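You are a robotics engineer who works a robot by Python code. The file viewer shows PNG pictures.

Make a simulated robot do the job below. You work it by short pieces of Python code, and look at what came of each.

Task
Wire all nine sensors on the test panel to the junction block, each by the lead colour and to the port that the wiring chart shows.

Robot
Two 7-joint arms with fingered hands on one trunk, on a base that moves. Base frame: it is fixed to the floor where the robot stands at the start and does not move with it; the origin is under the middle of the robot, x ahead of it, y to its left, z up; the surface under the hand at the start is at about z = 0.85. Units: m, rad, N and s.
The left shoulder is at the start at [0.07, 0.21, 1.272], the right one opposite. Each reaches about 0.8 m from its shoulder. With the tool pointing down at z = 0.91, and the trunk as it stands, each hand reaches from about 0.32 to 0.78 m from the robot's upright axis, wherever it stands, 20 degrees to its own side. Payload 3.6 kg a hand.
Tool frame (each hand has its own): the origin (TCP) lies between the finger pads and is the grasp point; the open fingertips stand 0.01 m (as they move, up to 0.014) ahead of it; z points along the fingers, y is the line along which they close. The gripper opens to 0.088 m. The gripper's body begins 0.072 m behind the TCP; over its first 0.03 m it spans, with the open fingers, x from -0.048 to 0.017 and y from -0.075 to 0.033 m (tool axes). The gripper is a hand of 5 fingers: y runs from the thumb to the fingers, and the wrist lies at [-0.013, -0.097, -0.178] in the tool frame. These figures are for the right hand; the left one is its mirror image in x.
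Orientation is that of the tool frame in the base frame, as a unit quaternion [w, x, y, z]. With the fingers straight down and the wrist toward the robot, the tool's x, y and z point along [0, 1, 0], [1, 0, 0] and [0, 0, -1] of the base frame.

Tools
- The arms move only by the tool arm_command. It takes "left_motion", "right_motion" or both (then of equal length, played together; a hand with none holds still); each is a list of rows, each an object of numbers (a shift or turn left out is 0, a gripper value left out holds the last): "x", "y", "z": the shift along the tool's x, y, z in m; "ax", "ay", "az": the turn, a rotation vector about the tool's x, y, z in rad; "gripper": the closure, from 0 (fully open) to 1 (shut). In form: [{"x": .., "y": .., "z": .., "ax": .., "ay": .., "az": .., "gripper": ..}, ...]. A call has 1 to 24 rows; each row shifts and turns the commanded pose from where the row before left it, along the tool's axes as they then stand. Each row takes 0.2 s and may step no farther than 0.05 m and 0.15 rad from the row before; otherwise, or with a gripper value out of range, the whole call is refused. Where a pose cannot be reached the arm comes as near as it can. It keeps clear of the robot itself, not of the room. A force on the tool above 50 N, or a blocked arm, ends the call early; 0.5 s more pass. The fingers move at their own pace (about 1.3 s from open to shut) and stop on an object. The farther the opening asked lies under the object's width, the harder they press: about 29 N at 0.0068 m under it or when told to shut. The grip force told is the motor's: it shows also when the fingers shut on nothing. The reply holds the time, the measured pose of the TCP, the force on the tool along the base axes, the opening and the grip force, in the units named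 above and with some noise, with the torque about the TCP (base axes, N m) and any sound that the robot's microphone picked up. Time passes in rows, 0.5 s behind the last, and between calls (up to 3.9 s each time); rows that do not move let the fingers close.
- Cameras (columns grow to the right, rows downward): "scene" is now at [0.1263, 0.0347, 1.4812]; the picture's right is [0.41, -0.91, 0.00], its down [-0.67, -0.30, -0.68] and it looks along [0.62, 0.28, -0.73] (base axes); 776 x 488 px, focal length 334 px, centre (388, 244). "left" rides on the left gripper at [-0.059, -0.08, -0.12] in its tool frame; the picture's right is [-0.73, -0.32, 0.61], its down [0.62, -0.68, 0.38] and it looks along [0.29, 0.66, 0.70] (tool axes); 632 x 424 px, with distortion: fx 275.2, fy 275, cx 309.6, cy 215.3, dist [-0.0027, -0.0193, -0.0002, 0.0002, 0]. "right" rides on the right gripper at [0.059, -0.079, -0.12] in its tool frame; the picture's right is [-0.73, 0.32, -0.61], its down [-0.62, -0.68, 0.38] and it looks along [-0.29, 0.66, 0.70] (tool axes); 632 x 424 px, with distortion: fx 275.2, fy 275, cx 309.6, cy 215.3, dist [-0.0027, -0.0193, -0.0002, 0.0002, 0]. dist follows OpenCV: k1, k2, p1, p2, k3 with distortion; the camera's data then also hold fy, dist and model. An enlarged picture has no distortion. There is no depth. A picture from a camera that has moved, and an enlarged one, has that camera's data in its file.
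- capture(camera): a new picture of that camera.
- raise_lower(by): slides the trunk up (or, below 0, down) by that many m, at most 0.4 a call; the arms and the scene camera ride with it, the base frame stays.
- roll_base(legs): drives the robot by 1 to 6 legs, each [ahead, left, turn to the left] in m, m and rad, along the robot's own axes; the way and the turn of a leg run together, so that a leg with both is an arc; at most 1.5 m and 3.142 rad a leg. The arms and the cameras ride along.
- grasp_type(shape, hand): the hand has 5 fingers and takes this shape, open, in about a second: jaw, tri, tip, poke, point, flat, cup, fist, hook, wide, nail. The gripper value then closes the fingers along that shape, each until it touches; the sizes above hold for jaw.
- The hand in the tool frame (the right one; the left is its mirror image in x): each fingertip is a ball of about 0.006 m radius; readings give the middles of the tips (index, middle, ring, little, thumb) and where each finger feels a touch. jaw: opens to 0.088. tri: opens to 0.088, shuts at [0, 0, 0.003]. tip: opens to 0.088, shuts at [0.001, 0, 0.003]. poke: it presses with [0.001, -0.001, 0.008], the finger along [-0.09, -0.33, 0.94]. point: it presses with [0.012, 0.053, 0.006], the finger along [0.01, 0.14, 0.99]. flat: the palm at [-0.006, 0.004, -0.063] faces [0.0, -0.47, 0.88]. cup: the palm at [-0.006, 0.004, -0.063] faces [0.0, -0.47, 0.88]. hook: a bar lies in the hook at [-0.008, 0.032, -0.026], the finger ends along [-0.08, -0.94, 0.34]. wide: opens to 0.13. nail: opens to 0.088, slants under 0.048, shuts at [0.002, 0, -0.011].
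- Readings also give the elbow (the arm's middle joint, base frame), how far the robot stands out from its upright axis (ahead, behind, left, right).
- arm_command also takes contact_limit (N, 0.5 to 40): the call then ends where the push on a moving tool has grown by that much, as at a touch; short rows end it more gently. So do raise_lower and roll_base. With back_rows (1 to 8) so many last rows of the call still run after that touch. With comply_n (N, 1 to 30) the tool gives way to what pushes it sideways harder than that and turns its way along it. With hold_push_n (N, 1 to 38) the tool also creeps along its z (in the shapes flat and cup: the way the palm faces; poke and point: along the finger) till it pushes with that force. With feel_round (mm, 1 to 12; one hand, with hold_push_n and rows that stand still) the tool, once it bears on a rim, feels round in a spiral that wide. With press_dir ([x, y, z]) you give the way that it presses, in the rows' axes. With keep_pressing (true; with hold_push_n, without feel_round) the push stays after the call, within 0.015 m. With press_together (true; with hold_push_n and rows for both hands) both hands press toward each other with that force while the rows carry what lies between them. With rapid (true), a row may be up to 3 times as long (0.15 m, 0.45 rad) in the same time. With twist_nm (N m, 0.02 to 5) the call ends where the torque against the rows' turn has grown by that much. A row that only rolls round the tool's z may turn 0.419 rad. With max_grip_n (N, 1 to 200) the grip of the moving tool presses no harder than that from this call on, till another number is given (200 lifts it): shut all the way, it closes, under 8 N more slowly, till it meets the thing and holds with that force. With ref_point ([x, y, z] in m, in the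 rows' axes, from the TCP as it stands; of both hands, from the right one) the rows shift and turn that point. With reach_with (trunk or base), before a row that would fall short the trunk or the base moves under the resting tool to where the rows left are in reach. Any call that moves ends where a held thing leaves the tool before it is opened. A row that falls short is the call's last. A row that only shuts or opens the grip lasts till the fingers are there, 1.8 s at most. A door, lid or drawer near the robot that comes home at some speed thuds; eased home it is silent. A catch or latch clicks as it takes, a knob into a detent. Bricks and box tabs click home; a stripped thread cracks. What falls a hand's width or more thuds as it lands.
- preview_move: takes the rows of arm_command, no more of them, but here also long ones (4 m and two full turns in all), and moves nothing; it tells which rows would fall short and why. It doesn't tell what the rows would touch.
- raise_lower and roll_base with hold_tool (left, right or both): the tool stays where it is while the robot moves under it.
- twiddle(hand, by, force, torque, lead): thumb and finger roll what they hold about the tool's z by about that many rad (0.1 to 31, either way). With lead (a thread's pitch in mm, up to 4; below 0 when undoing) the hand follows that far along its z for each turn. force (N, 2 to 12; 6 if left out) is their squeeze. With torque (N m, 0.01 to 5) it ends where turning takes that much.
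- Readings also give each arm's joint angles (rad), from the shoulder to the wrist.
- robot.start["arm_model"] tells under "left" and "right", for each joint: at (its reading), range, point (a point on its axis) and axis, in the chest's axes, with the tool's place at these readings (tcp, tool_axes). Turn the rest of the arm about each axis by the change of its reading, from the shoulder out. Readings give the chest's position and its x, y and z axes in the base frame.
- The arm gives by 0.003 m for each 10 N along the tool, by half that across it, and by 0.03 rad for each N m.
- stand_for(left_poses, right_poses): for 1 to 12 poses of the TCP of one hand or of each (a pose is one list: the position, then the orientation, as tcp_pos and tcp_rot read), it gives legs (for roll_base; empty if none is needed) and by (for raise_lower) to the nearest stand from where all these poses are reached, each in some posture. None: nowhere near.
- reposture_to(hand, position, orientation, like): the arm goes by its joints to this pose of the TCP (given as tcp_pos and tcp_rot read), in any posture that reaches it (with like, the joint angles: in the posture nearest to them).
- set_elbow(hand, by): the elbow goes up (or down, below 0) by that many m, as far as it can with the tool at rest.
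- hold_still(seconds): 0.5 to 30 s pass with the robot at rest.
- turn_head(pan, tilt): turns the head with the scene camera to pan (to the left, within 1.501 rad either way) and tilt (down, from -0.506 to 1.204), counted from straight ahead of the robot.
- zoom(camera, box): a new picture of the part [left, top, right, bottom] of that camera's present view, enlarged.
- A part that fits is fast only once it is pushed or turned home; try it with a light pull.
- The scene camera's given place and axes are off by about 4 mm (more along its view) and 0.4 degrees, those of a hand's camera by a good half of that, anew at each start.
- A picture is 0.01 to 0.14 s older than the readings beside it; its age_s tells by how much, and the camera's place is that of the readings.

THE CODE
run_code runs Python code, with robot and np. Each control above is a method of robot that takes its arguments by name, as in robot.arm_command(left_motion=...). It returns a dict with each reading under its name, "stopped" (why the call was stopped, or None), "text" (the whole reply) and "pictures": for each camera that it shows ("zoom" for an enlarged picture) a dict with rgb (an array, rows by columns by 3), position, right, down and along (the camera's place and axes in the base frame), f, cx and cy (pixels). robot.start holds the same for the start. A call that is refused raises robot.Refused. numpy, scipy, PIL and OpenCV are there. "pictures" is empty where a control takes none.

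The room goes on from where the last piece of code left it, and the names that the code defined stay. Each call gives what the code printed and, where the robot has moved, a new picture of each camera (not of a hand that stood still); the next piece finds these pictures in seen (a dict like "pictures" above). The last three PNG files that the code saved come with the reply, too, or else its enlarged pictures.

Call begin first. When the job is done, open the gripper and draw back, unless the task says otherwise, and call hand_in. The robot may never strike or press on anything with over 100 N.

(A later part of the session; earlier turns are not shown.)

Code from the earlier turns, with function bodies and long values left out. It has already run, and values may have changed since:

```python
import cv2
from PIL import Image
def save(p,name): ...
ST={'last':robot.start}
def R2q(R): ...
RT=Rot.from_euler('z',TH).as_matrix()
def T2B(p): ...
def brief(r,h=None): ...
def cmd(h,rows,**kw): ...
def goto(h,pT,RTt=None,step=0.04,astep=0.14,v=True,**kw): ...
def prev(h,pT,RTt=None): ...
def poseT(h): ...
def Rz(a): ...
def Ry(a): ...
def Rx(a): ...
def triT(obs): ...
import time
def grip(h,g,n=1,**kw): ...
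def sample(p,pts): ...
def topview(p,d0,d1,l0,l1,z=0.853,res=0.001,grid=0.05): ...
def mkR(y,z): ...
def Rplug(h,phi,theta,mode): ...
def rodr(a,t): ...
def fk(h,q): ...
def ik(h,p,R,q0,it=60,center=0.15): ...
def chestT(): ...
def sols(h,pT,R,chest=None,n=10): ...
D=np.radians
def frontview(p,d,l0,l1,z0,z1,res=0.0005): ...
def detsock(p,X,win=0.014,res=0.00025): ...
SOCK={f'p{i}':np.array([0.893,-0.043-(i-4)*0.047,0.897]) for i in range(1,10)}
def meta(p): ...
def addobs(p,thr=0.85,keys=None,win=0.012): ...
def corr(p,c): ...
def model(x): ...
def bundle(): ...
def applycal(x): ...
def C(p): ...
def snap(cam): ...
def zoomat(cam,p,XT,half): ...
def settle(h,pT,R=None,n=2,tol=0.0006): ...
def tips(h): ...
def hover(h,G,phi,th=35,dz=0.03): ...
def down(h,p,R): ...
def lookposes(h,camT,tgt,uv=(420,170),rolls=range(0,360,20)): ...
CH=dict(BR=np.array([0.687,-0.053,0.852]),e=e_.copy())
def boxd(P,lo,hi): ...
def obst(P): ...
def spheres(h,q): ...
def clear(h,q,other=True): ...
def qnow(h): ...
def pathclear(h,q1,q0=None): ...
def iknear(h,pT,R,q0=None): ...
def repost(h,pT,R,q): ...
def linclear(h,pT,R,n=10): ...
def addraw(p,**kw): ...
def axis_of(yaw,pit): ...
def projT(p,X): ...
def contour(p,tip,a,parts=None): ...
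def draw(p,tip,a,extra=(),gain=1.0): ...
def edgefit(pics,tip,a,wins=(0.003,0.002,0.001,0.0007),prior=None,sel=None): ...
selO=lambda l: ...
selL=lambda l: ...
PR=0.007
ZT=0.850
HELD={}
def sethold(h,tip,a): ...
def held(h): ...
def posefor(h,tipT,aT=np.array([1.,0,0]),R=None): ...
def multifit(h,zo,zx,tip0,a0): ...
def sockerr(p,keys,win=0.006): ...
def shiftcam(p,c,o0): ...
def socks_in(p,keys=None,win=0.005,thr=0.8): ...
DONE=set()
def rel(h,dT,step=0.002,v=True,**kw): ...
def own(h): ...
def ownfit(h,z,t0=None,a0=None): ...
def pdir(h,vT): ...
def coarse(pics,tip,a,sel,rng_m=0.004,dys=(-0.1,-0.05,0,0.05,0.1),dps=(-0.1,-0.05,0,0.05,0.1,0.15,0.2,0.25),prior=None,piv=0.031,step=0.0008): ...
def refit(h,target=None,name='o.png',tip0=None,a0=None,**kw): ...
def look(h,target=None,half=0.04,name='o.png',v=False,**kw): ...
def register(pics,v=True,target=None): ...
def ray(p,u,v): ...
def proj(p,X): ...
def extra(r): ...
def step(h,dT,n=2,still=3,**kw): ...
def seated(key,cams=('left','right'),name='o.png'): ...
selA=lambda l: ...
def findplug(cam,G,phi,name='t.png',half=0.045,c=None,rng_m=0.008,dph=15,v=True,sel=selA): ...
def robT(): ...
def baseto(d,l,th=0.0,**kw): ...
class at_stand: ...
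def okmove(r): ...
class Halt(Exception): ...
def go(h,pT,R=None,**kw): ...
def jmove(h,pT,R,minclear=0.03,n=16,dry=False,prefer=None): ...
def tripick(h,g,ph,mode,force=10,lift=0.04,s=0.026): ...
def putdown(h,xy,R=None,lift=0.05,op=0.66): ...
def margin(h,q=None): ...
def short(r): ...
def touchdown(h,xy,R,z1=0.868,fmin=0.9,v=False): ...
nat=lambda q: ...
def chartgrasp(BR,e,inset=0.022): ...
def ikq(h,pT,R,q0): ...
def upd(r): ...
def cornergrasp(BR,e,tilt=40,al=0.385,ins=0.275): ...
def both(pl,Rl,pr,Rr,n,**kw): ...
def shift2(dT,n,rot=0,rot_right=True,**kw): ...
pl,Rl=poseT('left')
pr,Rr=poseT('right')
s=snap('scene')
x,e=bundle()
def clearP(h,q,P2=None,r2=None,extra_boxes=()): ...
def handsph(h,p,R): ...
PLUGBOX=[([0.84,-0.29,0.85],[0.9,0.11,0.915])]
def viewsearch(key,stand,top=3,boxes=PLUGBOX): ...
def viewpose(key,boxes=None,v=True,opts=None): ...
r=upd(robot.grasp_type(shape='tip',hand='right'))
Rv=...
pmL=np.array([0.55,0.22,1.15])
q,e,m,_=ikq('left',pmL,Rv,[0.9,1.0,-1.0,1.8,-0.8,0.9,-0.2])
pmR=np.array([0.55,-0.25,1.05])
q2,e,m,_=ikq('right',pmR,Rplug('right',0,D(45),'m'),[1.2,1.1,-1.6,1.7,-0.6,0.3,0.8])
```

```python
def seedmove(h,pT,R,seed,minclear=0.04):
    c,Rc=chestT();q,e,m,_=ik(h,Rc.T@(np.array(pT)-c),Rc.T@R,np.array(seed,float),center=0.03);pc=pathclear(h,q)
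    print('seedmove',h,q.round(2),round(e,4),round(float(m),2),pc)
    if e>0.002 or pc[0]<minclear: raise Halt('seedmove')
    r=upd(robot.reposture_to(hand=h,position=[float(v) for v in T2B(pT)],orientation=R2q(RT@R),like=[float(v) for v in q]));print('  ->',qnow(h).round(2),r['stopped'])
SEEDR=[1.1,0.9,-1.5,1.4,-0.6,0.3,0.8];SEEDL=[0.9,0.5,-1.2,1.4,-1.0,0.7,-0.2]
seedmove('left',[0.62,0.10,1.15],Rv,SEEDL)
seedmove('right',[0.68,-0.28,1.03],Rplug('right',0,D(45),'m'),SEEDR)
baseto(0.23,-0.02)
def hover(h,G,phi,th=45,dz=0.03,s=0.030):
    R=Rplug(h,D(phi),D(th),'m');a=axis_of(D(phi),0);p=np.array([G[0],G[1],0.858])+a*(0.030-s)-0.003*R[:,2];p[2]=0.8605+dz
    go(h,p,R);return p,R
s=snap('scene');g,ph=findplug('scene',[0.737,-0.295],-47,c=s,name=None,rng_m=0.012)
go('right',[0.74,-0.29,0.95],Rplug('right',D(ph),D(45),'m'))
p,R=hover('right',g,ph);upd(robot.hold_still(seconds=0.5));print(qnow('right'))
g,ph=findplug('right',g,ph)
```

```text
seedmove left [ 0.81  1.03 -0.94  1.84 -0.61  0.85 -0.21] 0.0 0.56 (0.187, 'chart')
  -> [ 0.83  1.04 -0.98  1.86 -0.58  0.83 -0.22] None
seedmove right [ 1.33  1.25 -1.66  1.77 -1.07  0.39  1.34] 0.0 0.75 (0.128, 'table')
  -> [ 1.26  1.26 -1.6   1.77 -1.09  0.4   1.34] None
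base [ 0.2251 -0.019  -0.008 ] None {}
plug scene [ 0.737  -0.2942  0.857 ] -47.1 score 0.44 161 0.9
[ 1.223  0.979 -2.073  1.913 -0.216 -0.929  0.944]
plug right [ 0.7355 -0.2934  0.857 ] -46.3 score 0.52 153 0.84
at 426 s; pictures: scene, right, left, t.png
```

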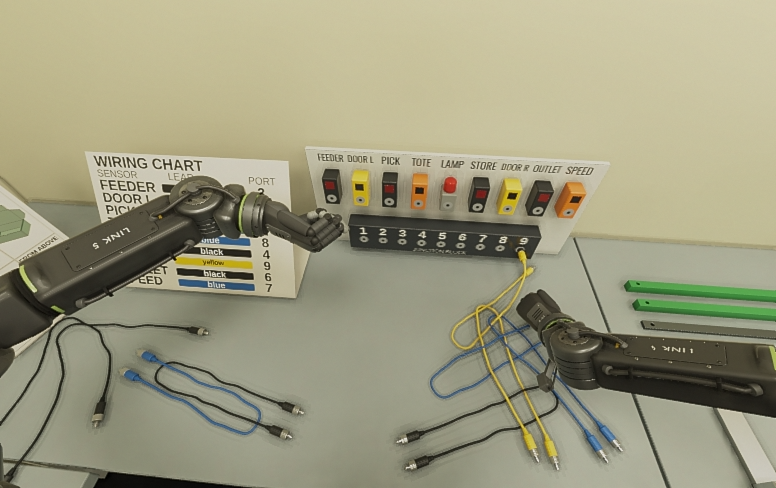

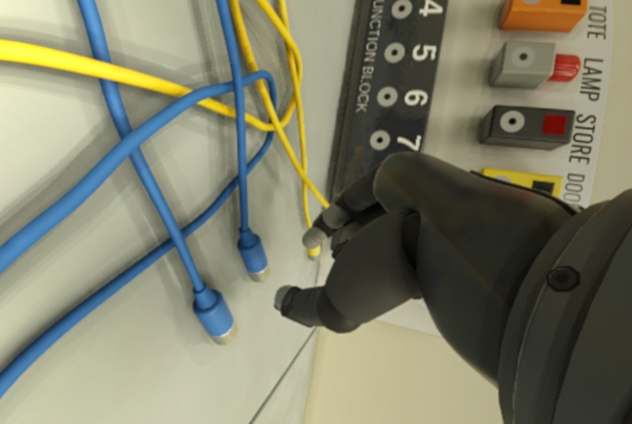

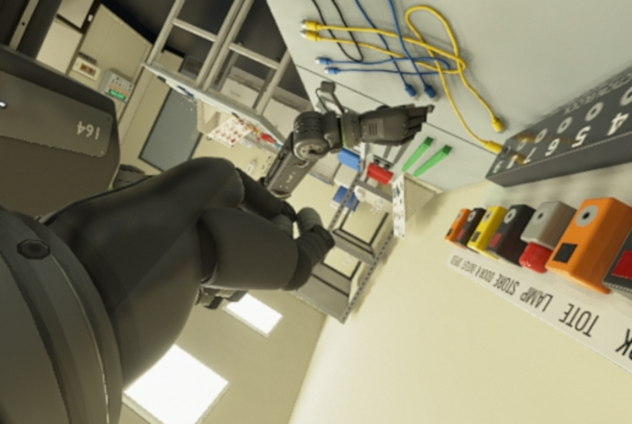

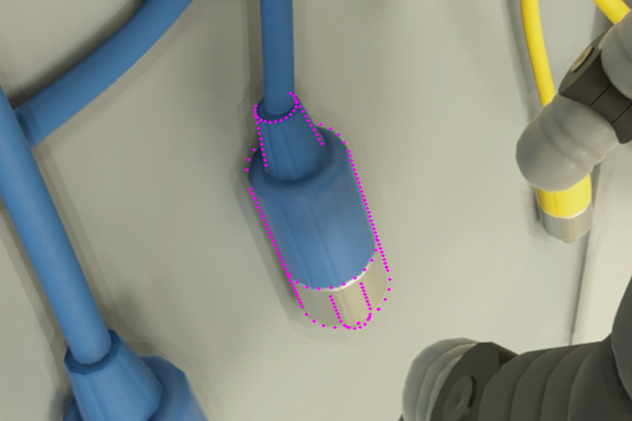

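```python
def gstate(h,tag=''):
    r=ST['last'];ft=r[h+'_fingertips'];t=r.get(h+'_touch') or [None]*5
    print(tag,'z',poseT(h)[0][2].round(4),'w',r[h+'_width'],'g',r[h+'_gripper_force'],'tips',ft[0],ft[4],'touch',t[0],t[4])
p,R=hover('right',g,ph,dz=0.018)
p0=touchdown('right',p[:2],R,fmin=1.2);gstate('right','down');print(p0-p)
grip('right',1.0,4,max_grip_n=5);gstate('right','5N')
a=axis_of(D(ph),0);sethold('right',np.r_[g,ZT+PR]+a*0.03,a)
rel('right',[0,0,0.008],step=0.003,v=False);gstate('right','lift')
ims=[]
z=own('right');t,a,s=ownfit('right',z);print(s);ims.append(draw(z,t,a)[:,100:520])
for f in (9,13):
    grip('right',1.0,5,max_grip_n=f);gstate('right',f'{f}N')
    z=own('right');t,a,s=ownfit('right',z);print(s);ims.append(draw(z,t,a)[:,100:520])
Image.fromarray(np.hstack(ims)).save('o.png')
```

```text
down z 0.8598 w 0.0277 g 0.1 tips [-0.001, 0.0196, 0.0032] [0.0001, -0.0215, 0.0025] touch [0.0029, 0.0225, 0.0096] [0.0026, -0.0241, 0.0103]
[ 0.0006  0.0004 -0.0187]
5N z 0.86 w 0.0072 g 5.1 tips [0.0, 0.0122, 0.0038] [0.0006, -0.0106, 0.003] touch [0.0004, 0.0098, 0.0062] [0.0001, -0.0061, 0.0029]
held (array([-0.0206, -0.0011,  0.0248]), array([-0.7072, -0.0018,  0.707 ]))
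lift z 0.8678 w 0.0067 g 2.8 tips [0.0, 0.0122, 0.0038] [0.0002, -0.0114, 0.0031] touch [0.001, 0.0078, 0.0046] [-0.0004, -0.0061, 0.0033]
s 0.77 G [-0.2 -1.8  6.3] yaw -4.9 tilt 47.2 q 60 0.58
9N z 0.8677 w 0.0101 g 4.1 tips [0.0, 0.0114, 0.0025] [0.0002, -0.0114, 0.0031] touch [0.0016, 0.0073, 0.0028] [-0.0001, -0.0059, 0.0037]
s 0.78 G [-0.2 -1.8  6.1] yaw -2.7 tilt 48.4 q 60 0.72
13N z 0.8677 w 0.0076 g 6.0 tips [0.0003, 0.0108, 0.0035] [0.0003, -0.0096, 0.0014] touch [0.0011, 0.0073, 0.0044] [-0.0002, -0.0057, 0.002]
s 0.76 G [ 0.  -1.8  6.1] yaw -2.7 tilt 48.0 q 60 0.60
at 440 s; pictures: scene, right, o.png
```

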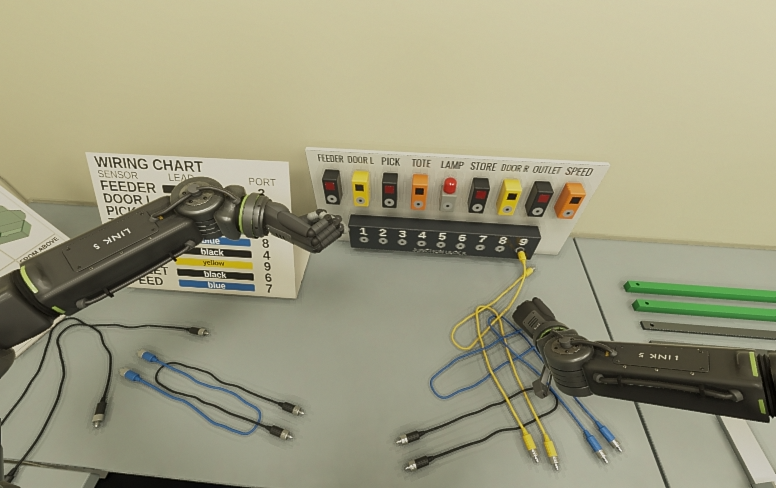

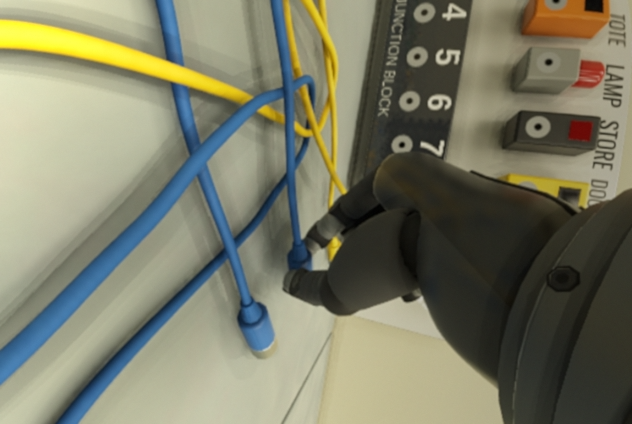

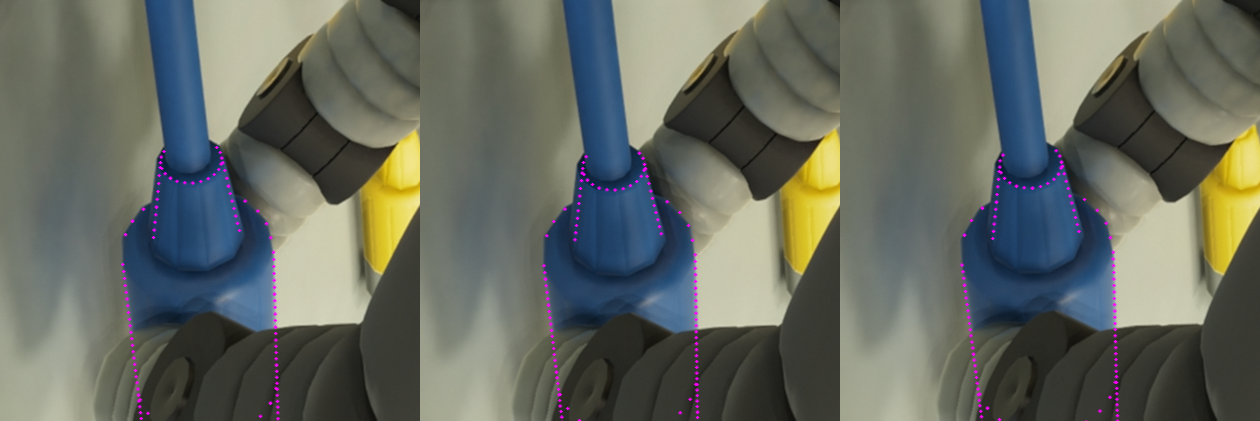

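```python
def toview(key,**kw):
    p,R,q=viewpose(key,**kw);cl=linclear('left',p,R)
    if cl[0][0]<0.02: print(cl);raise Halt('view path')
    go('left',p,R);return p,R
def approach(h,key,stand=0.014,th=45,via=0.05):
    p,R=posefor(h,SOCK[key]-[via,0,0],R=Rplug(h,0,D(th),'m'))
    p0,R0=poseT(h)
    go(h,[p0[0],p0[1],max(p0[2],min(p[2],p0[2]+0.04))],R0,step=0.01)
    go(h,p,R,step=0.012,astep=0.07)
    p,R=posefor(h,SOCK[key]-[stand,0,0]);go(h,p,R,step=0.006,contact_limit=4)
    gstate(h,'at '+key)
approach('right','p8')
toview('p8');upd(robot.hold_still(seconds=1.0))
tip,a=look('right','p8',v=True)
```

```text
at p8 z 0.9063 w 0.0076 g 6.0 tips [0.0, 0.0104, 0.0035] [0.0003, -0.0096, 0.0014] touch [-0.0004, 0.007, 0.0037] [0.0003, -0.0053, 0.0028]
view p8 (0.09, 0.24, 0.07) (480, 180) 120 [ 0.797 -0.141  1.009] [ 0.8  0.2 -1.1  1.1 -0.8  0.7 -0.4] 0.65 (0.044, 'box0')
 reg right ['p2', 'p3', 'p4', 'p5', 'DOOR L', 'PICK', 'TOTE'] [-0.1 -0.8 -0.2] [-0.02 -0.    0.01]
 reg left ['p6', 'p7', 'p8', 'STORE', 'DOOR R', 'OUTLET', 'p8'] [-1.5  0.8 -0.5] [ 0.1  -0.03 -0.21]
fit s=0.57 yaw,pitch [-4.9  1.8] 111 0.64 moved [ 1.4 -2.2 -0.2]
tip-socket mm [-12.8  -2.9   0.1]
at 449 s; pictures: scene, right, left, o.png
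```

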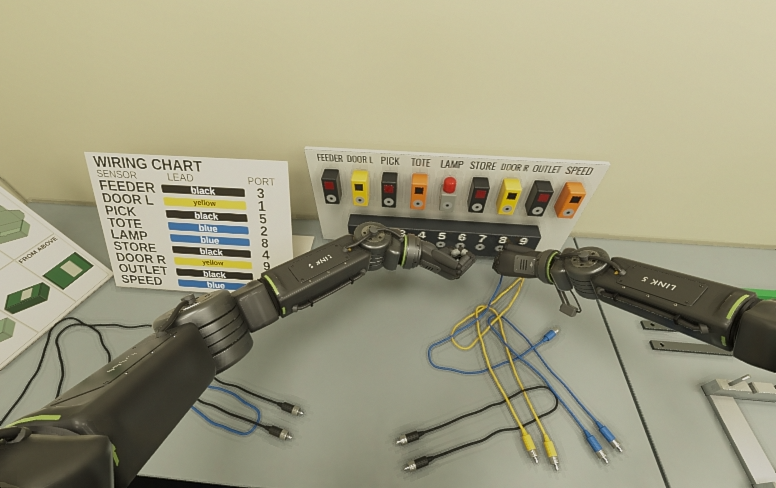

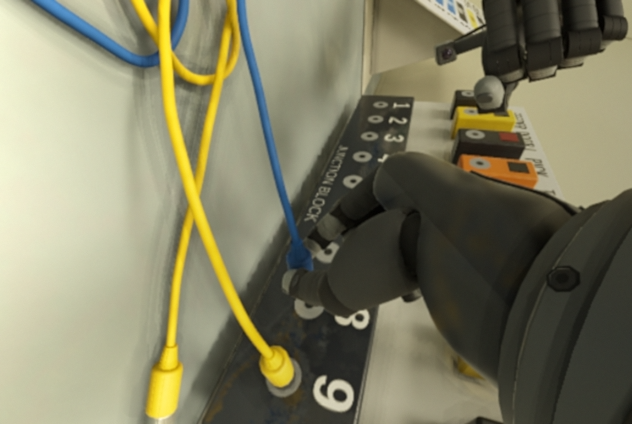

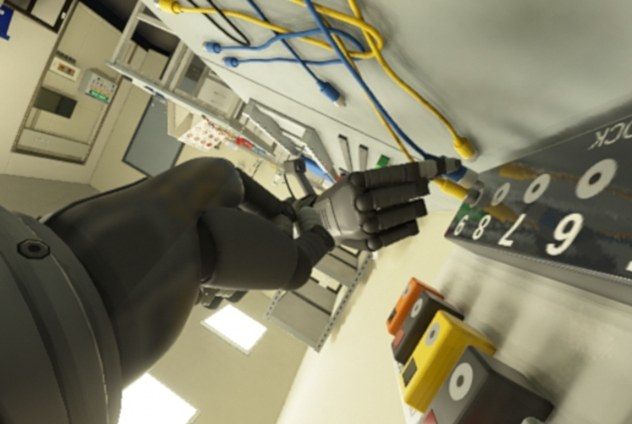

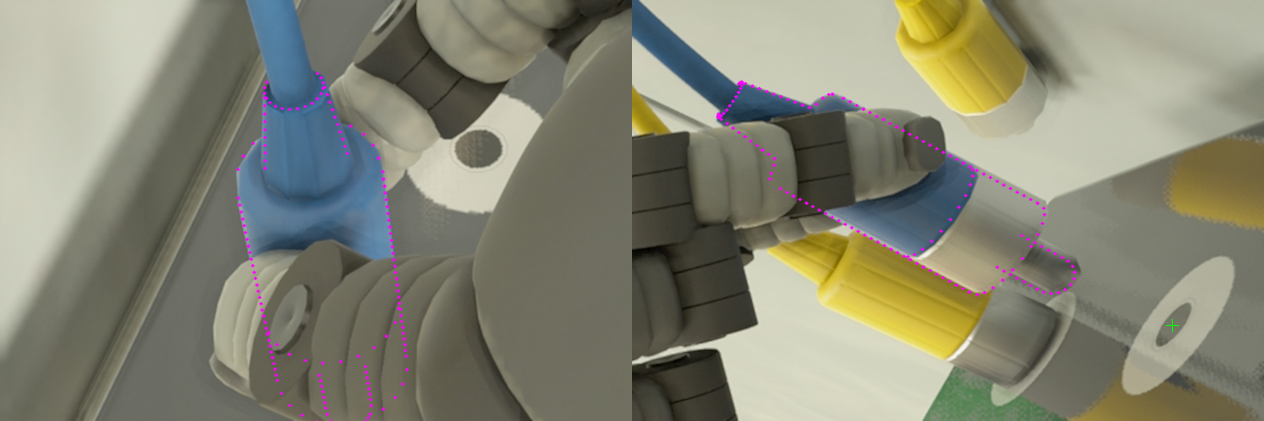

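```python
selL=lambda l:((l[:,0]<=1)&(l[:,1]<0.025))|(l[:,0]>=5)|(l[:,0]==3)|((l[:,0]==2)&(l[:,1]>0.048))
FINE=dict(rng_m=0.0024,dys=(-0.05,0,0.05),dps=(-0.05,0,0.05,0.1))
def align(h,key,tip,a,stand=0.004,tol=0.0011,n=4):
    for i in range(n):
        sethold(h,tip,a)
        ang=np.degrees(np.arccos(np.clip(a[0],-1,1)))
        if ang>3.0 or i==0: p,R=posefor(h,SOCK[key]-[stand,0,0])
        else: p,R=poseT(h);p=p+SOCK[key]-[stand,0,0]-tip
        r=goto(h,p,R,step=0.002,astep=0.03,contact_limit=4,v=False)
        if r['stopped'] or short(r): brief(r,h);raise Halt('align stopped')
        upd(robot.hold_still(seconds=0.7))
        tip,a=look(h,key,**FINE)
        e=tip-SOCK[key]
        if np.hypot(e[1],e[2])<tol and np.degrees(np.arccos(a[0]))<5: break
    sethold(h,tip,a);return tip,a
def push(h,key,fmax=15):
    X=SOCK[key];dep=lambda:(held(h)[0]-X)[0];snapd=False;log=[]
    d0=dep();r,F=step(h,[0.003-d0,0,0],n=max(3,int((0.003-d0)/0.001)),contact_limit=4);log.append((round(dep()*1000,1),round(F[0],1),r[h+'_gripper_force']))
    if r['stopped'] and 'left the tool' in r['stopped']: print(log);raise Halt('lost')
    if F[0]<-3 and dep()<0.002: print(log);raise Halt('missed the hole?')
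    for i in range(16):
        r,F=step(h,[0.002,0,0],n=2,still=2,contact_limit=9);log.append((round(dep()*1000,1),round(F[0],1),r[h+'_gripper_force'])+((r['heard'],) if 'heard' in r else ()))
        if r['stopped'] and 'left the tool' in r['stopped']: print(log);raise Halt('lost')
        if 'heard' in r and 'snap' in str(r['heard']): snapd=True
        if (snapd and F[0]<-9) or F[0]<-fmax or dep()>0.020: break
    print('push',[tuple(float(v) if not isinstance(v,str) else v for v in t) for t in log],'Flat',F[1:].round(1),'snap',snapd)
    return snapd
def release(h,key,pull=2.5,back=(-0.025,0,0.035)):
    log=[]
    for i in range(10):
        r,F=step(h,[-0.002,0,0],n=2,still=2);log.append((float(round((held(h)[0]-SOCK[key])[0]*1000,1)),float(round(F[0],1))))
        if F[0]>pull or r['stopped']: break
    print('pull',log)
    if F[0]>1.5: step(h,[0.001,0,0],n=1,still=1)
    grip(h,0.68,3)
    p,R=poseT(h);go(h,p+np.array(back),R,step=0.01)
    upd(robot.hold_still(seconds=0.5));DONE.add(key);seated(key,name='o2.png')
tip,a=refit('right','p8',name=None)
tip,a=align('right','p8',tip,a)
ok=push('right','p8')
if ok: release('right','p8')
```

```text
fit s=0.56 yaw,pitch [-5.1  1.6] 156 0.54 moved [ 1.8 -2.1 -0.5]
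tip-socket mm [-12.4  -2.7  -0.1]
held (array([-0.0215, -0.0032,  0.0264]), array([-0.725, -0.089,  0.683]))
fit s=0.54 yaw,pitch [5.4 0.1] 157 0.56 moved [0.6 2.5 0.9]
tip-socket mm [-4.1  2.3 -1.1]
held (array([-0.0227, -0.0008,  0.0263]), array([-0.7301,  0.0043,  0.6833]))
fit s=0.56 yaw,pitch [1.6 0.2] 157 0.51 moved [-0.7  0.8 -1.2]
tip-socket mm [-3.6  1.9 -0.1]
held (array([-0.0214, -0.    ,  0.0267]), array([-0.7296,  0.032 ,  0.6831]))
fit s=0.59 yaw,pitch [ 0.3 -0.3] 158 0.56 moved [-0.4 -0.4  0.3]
tip-socket mm [-4.6 -1.   0.5]
held (array([-0.0213, -0.0005,  0.0262]), array([-0.7242,  0.0094,  0.6896]))
fit s=0.59 yaw,pitch [ 0.2 -0.4] 157 0.44 moved [ 0.1 -0.1 -0.2]
tip-socket mm [-4.5 -1.1  0.4]
held (array([-0.0212, -0.0006,  0.0264]), array([-0.7222,  0.0083,  0.6916]))
push [(1.7, -2.1, 13.5), (3.9, -2.0, 11.9), (3.4, -4.5, 12.9), (6.2, -5.6, 12.5), (7.5, -6.8, 12.6), (8.0, -9.5, 12.6), (10.2, -13.7, 12.7), (10.2, -16.7, 13.0)] Flat [-0.5  0.8] snap False
at 468 s; pictures: scene, right, o.png
```

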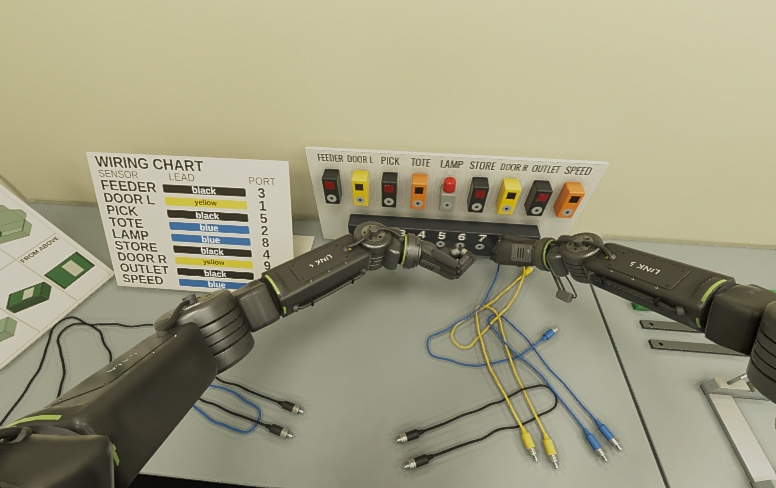

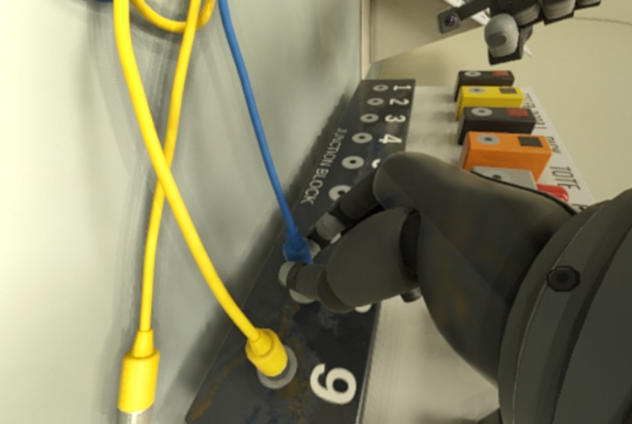

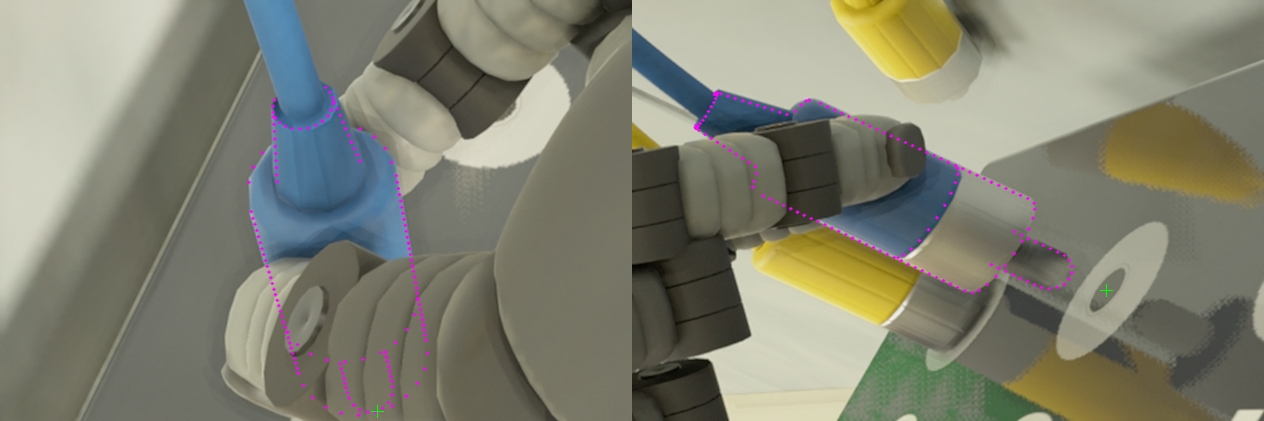

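```python
r=upd(robot.hold_still(seconds=0.6));brief(r,'right');print(r['right_fingertips']);print(ST.get('heard'))
tip,a=look('right','p8',rng_m=0.005,dys=(-0.05,0,0.05),dps=(-0.05,0,0.05))
save(ST['zx'],'o3.png')
```

```text
t=468.3 stop=None
 right T=[ 0.871  -0.2293  0.9078] F=[-16.8  -0.6   0.4] w=0.0074 g=12.6 q=[1.185, 0.733, -1.756, 1.162, -0.52, 0.319, 0.801]
  right_touch: [[0.0007, 0.0086, 0.0033], None, None, None, [0.0036, -0.0039, 0.002]]
[[0.0012, 0.0098, 0.0031], [-0.0072, -0.0011, -0.0499], [-0.0215, -0.0043, -0.0553], [-0.03, -0.0052, -0.0592], [0.0037, -0.008, 0.0023]]
None
fit s=0.34 yaw,pitch [-3.6  4. ] 146 0.63 moved [-4.6  1.5  0.7]
tip-socket mm [5.6 1.6 0.6]
at 468 s; pictures: scene, o.png, o3.png
```

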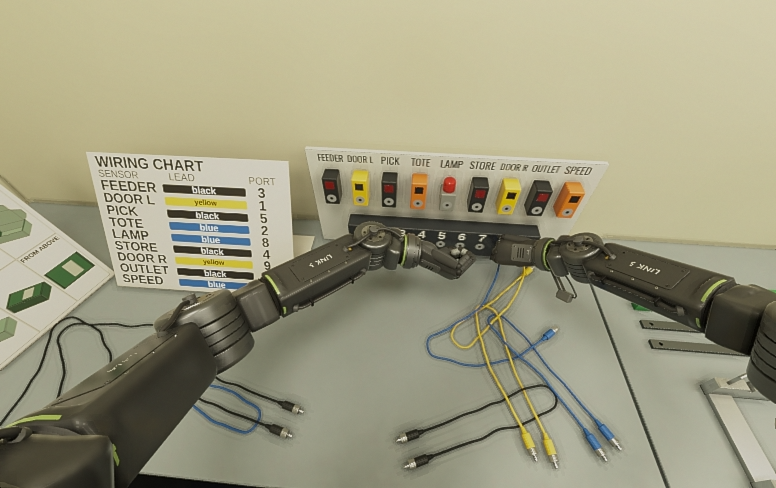

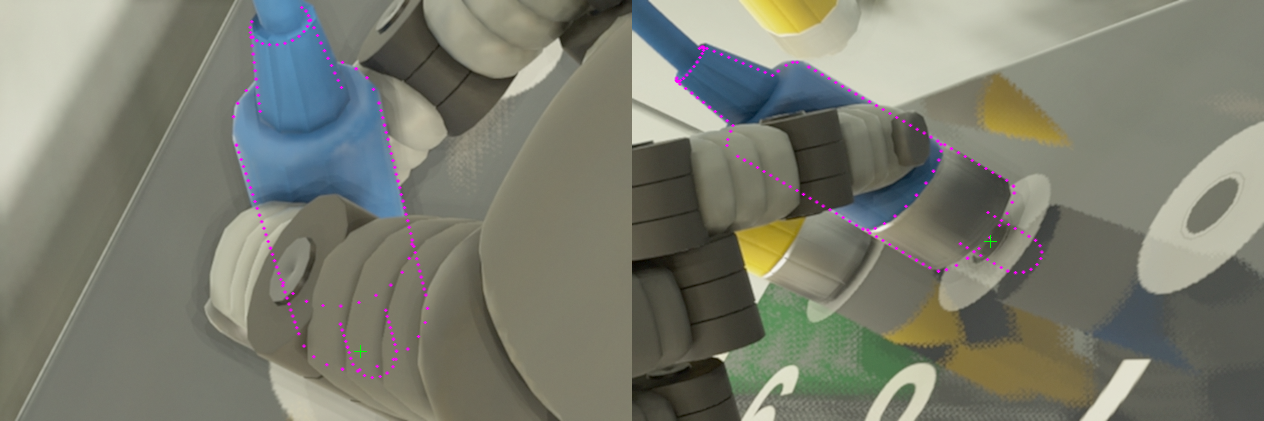

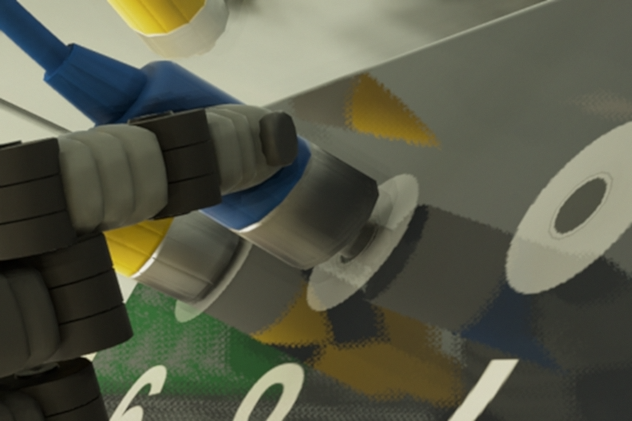

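```python
sethold('right',tip,a)
for dT in ([-0.001,-0.001,0.001],[0,-0.0007,0.001]):
    r,F=step('right',dT,n=2,still=3);print(((held('right')[0]-SOCK['p8'])*1000).round(1),F.round(1),r['right_gripper_force'],extra(r))
tip,a=look('right','p8',rng_m=0.004,dys=(-0.05,0,0.05),dps=(-0.05,0,0.05))
```

```text
held (array([-0.0183,  0.0009,  0.0227]), array([-0.7756, -0.0629,  0.6281]))
[ 8.1  0.6 -0.3] [-13.7  -0.6  -0.8] 13.1 {'heard': 'snap'}
[ 7.3 -0.   2.4] [-8.8 -0.2 -3.6] 13.7 {}
fit s=0.47 yaw,pitch [ 0.4 -0.6] 136 0.58 moved [ 2.5  0.1 -1.9]
tip-socket mm [9.8 0.1 0.5]
at 471 s; pictures: scene, o.png
```

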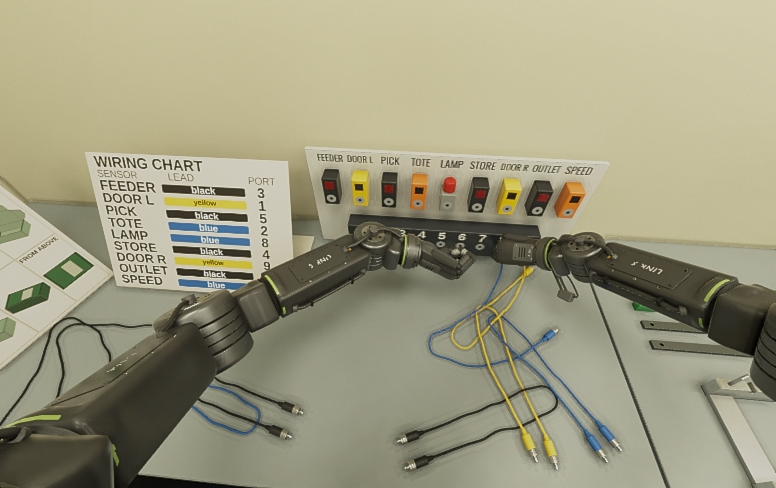

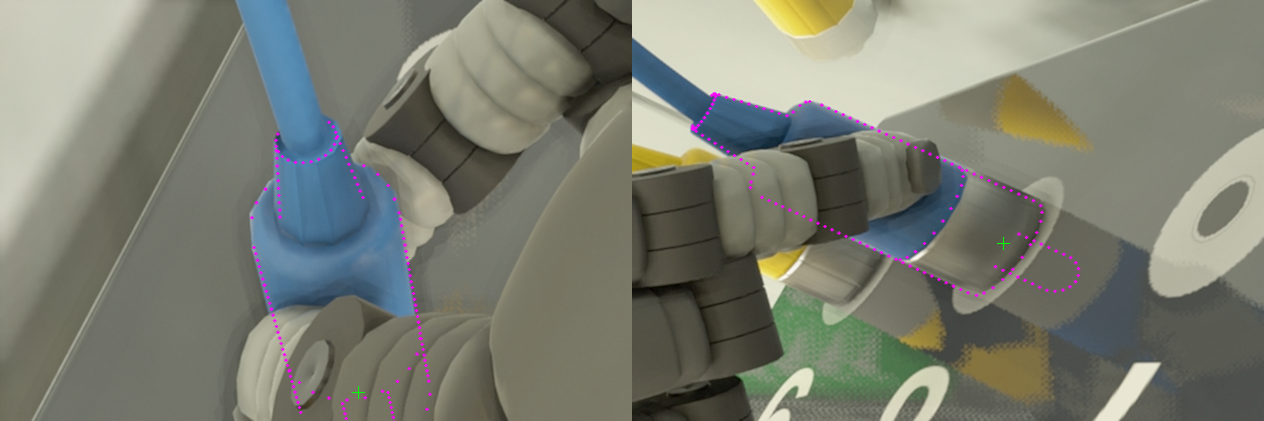

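```python
sethold('right',tip,a)
def release(h,key,pull=2.0,back=(-0.025,0,0.035)):
    log=[];r,F=step(h,[0,0,0],n=1,still=3)
    for i in range(10):
        lat=np.clip(F[1:]*0.00025,-0.001,0.001)*(np.abs(F[1:])>1.2)
        r,F=step(h,[-0.002,lat[0],lat[1]],n=2,still=3);log.append(F.round(1).tolist())
        if F[0]>pull or r['stopped']: break
    print('pull',log[-3:],r['stopped'])
    if F[0]>1.5: step(h,[0.001,0,0],n=1,still=1)
    grip(h,0.68,3)
    p,R=poseT(h);go(h,p+np.array(back),R,step=0.01)
    upd(robot.hold_still(seconds=0.5));DONE.add(key);seated(key,name='o2.png')
def push(h,key,fmax=17):
    X=SOCK[key];dep=lambda:(held(h)[0]-X)[0];snapd=False;log=[]
    def rec(r,F):
        log.append((float(round(dep()*1000,1)),float(round(F[0],1)),r[h+'_gripper_force'])+((r['heard'],) if 'heard' in r else ()))
        if r['stopped'] and 'left the tool' in r['stopped']: print(log);raise Halt('lost')
        return 'heard' in r and 'snap' in str(r['heard'])
    d0=dep();r,F=step(h,[0.003-d0,0,0],n=max(3,int((0.003-d0)/0.001)),contact_limit=4);rec(r,F)
    if F[0]<-3.5 and dep()<0.001: print(log);raise Halt('missed the hole?')
    nextlook=5.0;nl=0
    for i in range(20):
        lat=np.zeros(2);fw=0.002
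        if not snapd and -F[0]>nextlook and nl<5:
            tip,a=look(h,key,name='o1.png',rng_m=0.004,dys=(-0.06,0,0.06),dps=(-0.06,0,0.06));sethold(h,tip,a);nl+=1
            if tip[0]-X[0]<0.0015: print(log);raise Halt('not in the hole?')
            lat=np.clip(-(tip-a*0.03-X)[1:],-0.0015,0.0015);nextlook=-F[0]+(4 if -F[0]<11 else -1);fw=0.002 if -F[0]<11 else (0.001 if -F[0]<fmax-2 else 0)
        r,F=step(h,[fw,lat[0],lat[1]+0.0002],n=2,still=3,contact_limit=9);snapd=rec(r,F) or snapd
        if (snapd and F[0]<-8) or F[0]<-fmax-2 or dep()>0.020 or (nl>=5 and F[0]<-fmax+2): break
    print('push',log,'Flat',F[1:].round(1),'snap',snapd)
    return snapd
def sethold(h,tip,a):
    p,R=poseT(h);HELD[h]=(R.T@(tip-p),R.T@a)
release('right','p8')
go('right',[0.74,-0.33,1.08],Rplug('right',0,D(35),'m'));go('left',[0.72,0.1,1.15])
def overview(pan=0.0,tilt=0.9,box=(0.36,0.92,-0.45,0.45),name='t.png',res=0.0008):
    if abs(ST['last']['head pan, tilt'][0]-pan)>0.02 or abs(ST['last']['head pan, tilt'][1]-tilt)>0.02: upd(robot.turn_head(pan=pan,tilt=tilt))
    s=snap('scene');d0,d1,l0,l1=box;im=None
    base=topview(s,*box,z=ZT+0.004,res=res,grid=0)
    for lc in np.arange(l0+0.15,l1,0.3):
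        for dc in np.arange(d0+0.14,d1,0.28):
            z=zoomat('scene',s,[dc,lc,ZT],0.24)
            if z is None: continue
            t=topview(z,*box,z=ZT+0.004,res=res,grid=0);m=cv2.erode((t.sum(2)>0).astype(np.uint8),np.ones((7,7),np.uint8))>0;base[m]=t[m]
    ov=base.copy()
    for d in np.arange(np.ceil(d0/0.05)*0.05,d1,0.05):
        y=int(round((d1-d)/res));cv2.line(ov,(0,y),(base.shape[1],y),(255,0,0),1)
        for I in (ov,base): cv2.putText(I,f'{d:.2f}',(2,y-2),0,0.4,(200,0,0),1)
    for l in np.arange(np.ceil(l0/0.05)*0.05,l1,0.05):
        x=int(round((l1-l)/res));cv2.line(ov,(x,0),(x,base.shape[0]),(255,0,0),1)
        for I in (ov,base): cv2.putText(I,f'{l:.2f}',(x+2,12),0,0.4,(200,0,0),1)
    Image.fromarray(cv2.addWeighted(base,0.8,ov,0.2,0)).save(name);return s
s=overview(pan=-0.2,tilt=0.95,box=(0.36,0.92,-0.45,0.15),res=0.0007)
```

```text
held (array([-0.0188,  0.0011,  0.0258]), array([-0.7245,  0.0081,  0.6892]))
pull [[-3.6, 1.1, -1.4], [0.5, 1.8, -1.0], [3.7, 1.1, 0.1]] None
seated p8 depth mm [ 9.8 -1.3  0. ] [-3.2 -1.6] 256 0.57
at 486 s; pictures: scene, right, left, o2.png, t.png
```

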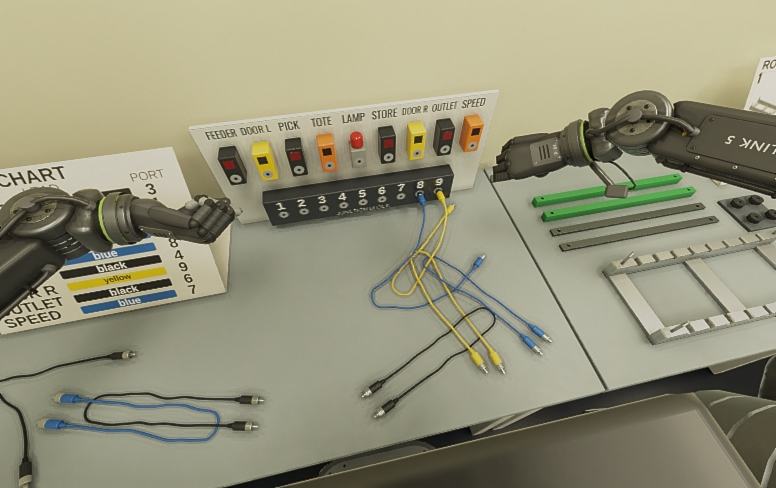

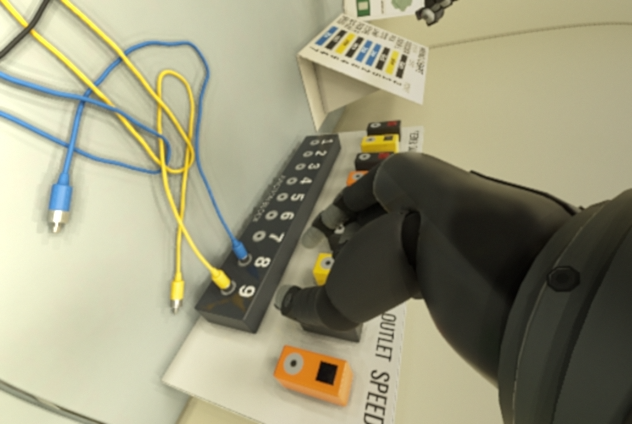

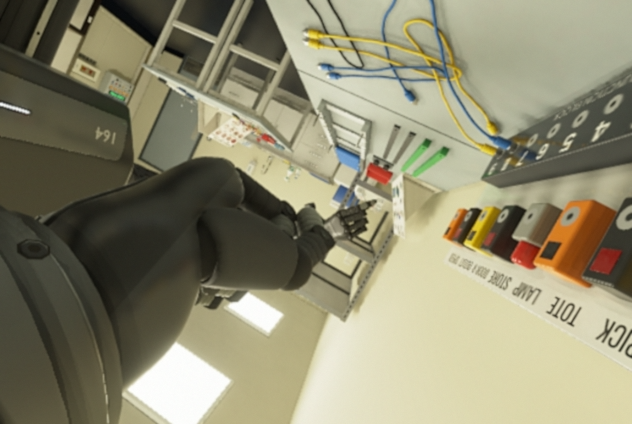

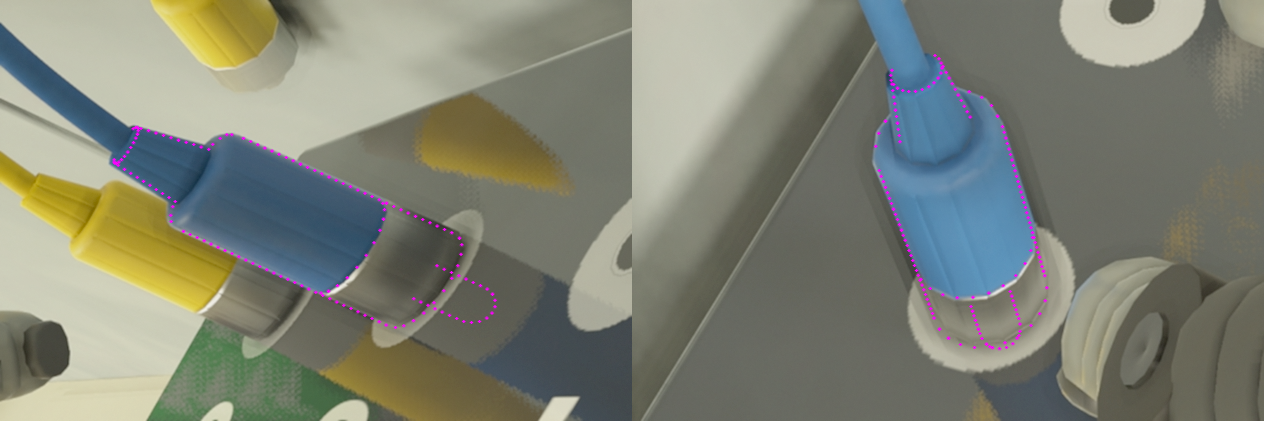

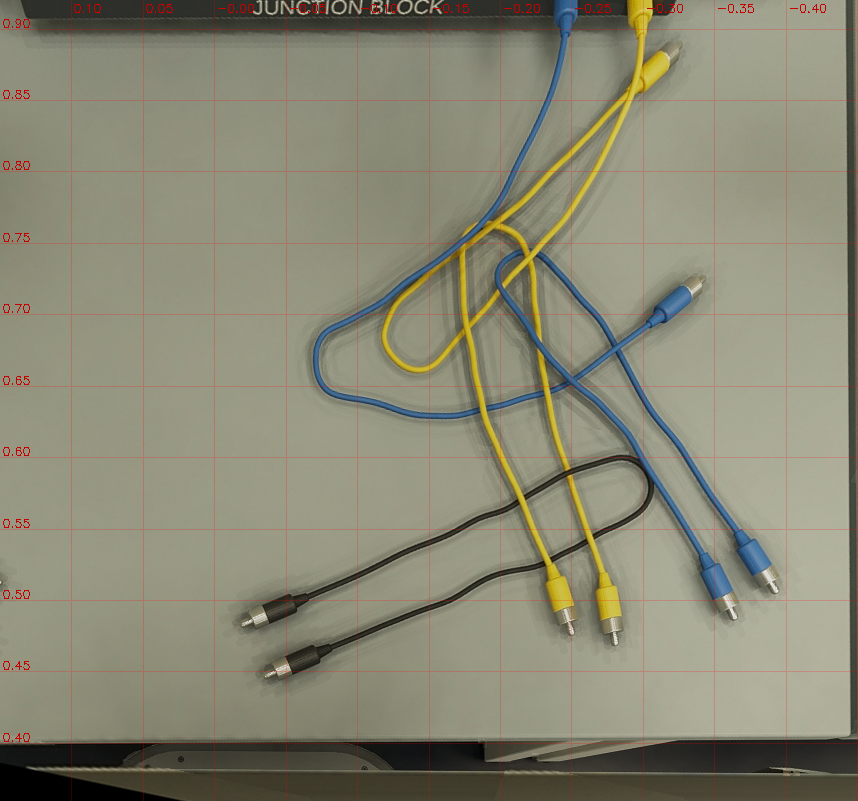

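```python
def stagepath(h,g0,ph0,g1,ph1,mode,zc=0.93,n=8):
    P=[(np.r_[g0,0.905],ph0),(np.r_[g0,0.862],ph0),(np.r_[g0,zc],ph0)]
    for t in np.linspace(0,1,n+1)[1:]: P.append((np.r_[np.array(g0)*(1-t)+np.array(g1)*t,zc],ph0+(ph1-ph0)*t))
    P.append((np.r_[g1,0.862],ph1))
    return [(p,Rplug(h,D(f),0,mode)) for p,f in P]
def pathmargin(h,path,nsol=8,cl=True):
    best=(-1,None,None);c,Rc=chestT()
    for q0,m,el in sols(h,*path[0],n=nsol):
        if q0[2]>0.2 or q0[0]<-0.3: continue
        q=q0;mg=m;cmin=(9,'')
        for p,R in path[1:]:
            q1,e,m,_=ik(h,Rc.T@(p-c),Rc.T@R,q,it=14,center=0.05)
            if e>0.003 or np.abs(q1-q).max()>1.0: mg=-1;break
            q=q1;mg=min(mg,m)
            if cl: cmin=min(cmin,clear(h,q,False))
        if mg>best[0]: best=(round(float(mg),2),q0.round(2),cmin)
    return best
def stageplan(h,g0,ph0,g1,ph1,mode='m',stands=None):
    for st in stands or [(d,l) for d in (0.05,0.14,0.23) for l in (-0.06,0.08)]:
        with at_stand(*st): print(st,pathmargin(h,stagepath(h,g0,ph0,g1,ph1,mode)))
g,ph=findplug('scene',[0.517,-0.35],-152,c=s,name=None,rng_m=0.012)
stageplan('right',g,ph,[0.77,-0.13],-10)
```

```text
plug scene [ 0.5124 -0.3498  0.857 ] -154.8 score 0.44 160 0.74
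(0.05, -0.06) (-1, None, None)
(0.05, 0.08) (-1, None, None)
(0.14, -0.06) (-1, None, None)
(0.14, 0.08) (-1, None, None)
(0.23, -0.06) (-1, None, None)
(0.23, 0.08) (0.06, array([ 0.36,  1.59, -1.26,  2.32,  0.31, -1.34,  2.34]), (0.036, 'table'))
at 486 s; pictures: 617_zoom.png
```

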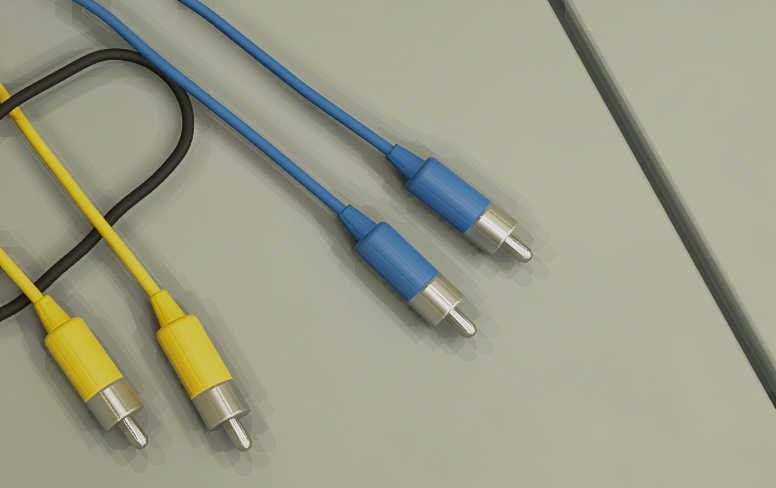

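```python
t0=time.time()
print('R m');stageplan('right',g,ph,[0.76,-0.13],-15,'m',[(d,l,1.39) for d in (0.1,0.23,0.3) for l in (-0.06,0.12)])
print('R i');stageplan('right',g,ph,[0.74,-0.15],45-360,'i',[(d,l,1.39) for d in (0.2,0.3) for l in (-0.06,0.12)])
print(time.time()-t0)
```

```text
R m
(0.1, -0.06, 1.39) (-1, None, None)
(0.1, 0.12, 1.39) (-1, None, None)
(0.23, -0.06, 1.39) (-1, None, None)
(0.23, 0.12, 1.39) (0.26, array([-0.12,  1.36, -0.89,  1.93,  0.14, -1.14,  2.3 ]), (0.036, 'table'))
(0.3, -0.06, 1.39) (-1, None, None)
(0.3, 0.12, 1.39) (0.28, array([-0.09,  1.47, -1.16,  2.03, -0.02, -1.12,  2.58]), (0.036, 'table'))
R i
(0.2, -0.06, 1.39) (-1, None, None)
(0.2, 0.12, 1.39) (-1, None, None)
(0.3, -0.06, 1.39) (0.0, array([ 0.18,  1.3 , -1.11,  1.88,  1.74, -0.84, -1.84]), (0.036, 'table'))
(0.3, 0.12, 1.39) (0.01, array([ 0.36,  1.41, -1.32,  1.37, -0.91,  1.06,  0.6 ]), (0.036, 'table'))
6.4844818115234375
at 486 s; pictures: none, as the robot has not moved
```

```python
def trunkto(z):
    dz=z-ST['last']['chest position'][2]
    if abs(dz)>0.012: r=upd(robot.raise_lower(by=float(dz)));print('trunk',r['chest position'][2],r['stopped'])
def stage_hover(h,g,ph,g1,ph1,mode,zh=0.98):
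    path=stagepath(h,g,ph,g1,ph1,mode);mg,q0,cm=pathmargin(h,path,nsol=12);print('plan',mg,q0,cm)
    if mg<0.1: raise Halt('no plan')
    if ST['last'][h+'_shape']!='tri': upd(robot.grasp_type(shape='tri',hand=h))
    grip(h,0.66,1)
    seedmove(h,np.r_[g,zh],path[0][1],q0,minclear=0.03)
    go(h,*path[0]);upd(robot.hold_still(seconds=0.5));print(qnow(h))
def stage_carry(h,g,ph,g1,ph1,mode,zc=0.93,put=True):
    tripick(h,g,ph,mode)
    for p,R in stagepath(h,g,ph,g1,ph1,mode,zc=zc)[2:-1]:
        r=go(h,p,R,step=0.02,astep=0.1)
    print('carried',qnow(h),r[h+'_width'])
    if put: putdown(h,g1)
go('right',[0.66,-0.36,1.08])
trunkto(1.385);baseto(0.26,0.12)
G1,P1=np.array([0.76,-0.14]),-12
stage_hover('right',g,ph,G1,P1,'m')
g,ph=findplug('right',g,ph,rng_m=0.008)
```

```text
trunk 1.3853 None
base [ 0.263   0.1162 -0.005 ] None {}
plan 0.25 [-0.27  1.4  -0.82  2.    0.07 -1.15  2.39] (0.036, 'table')
seedmove right [-0.08  1.68 -1.    2.25  0.19 -1.17  2.48] 0.0 0.25 (0.113, 'nbr')
  -> [-0.01  1.67 -1.07  2.24  0.19 -1.16  2.48] None
[-0.038  1.443 -1.096  2.005  0.068 -1.127  2.459]
plug right [ 0.5128 -0.3503  0.857 ] -154.5 score 0.44 141 0.74
at 499 s; pictures: scene, right, left, t.png
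```

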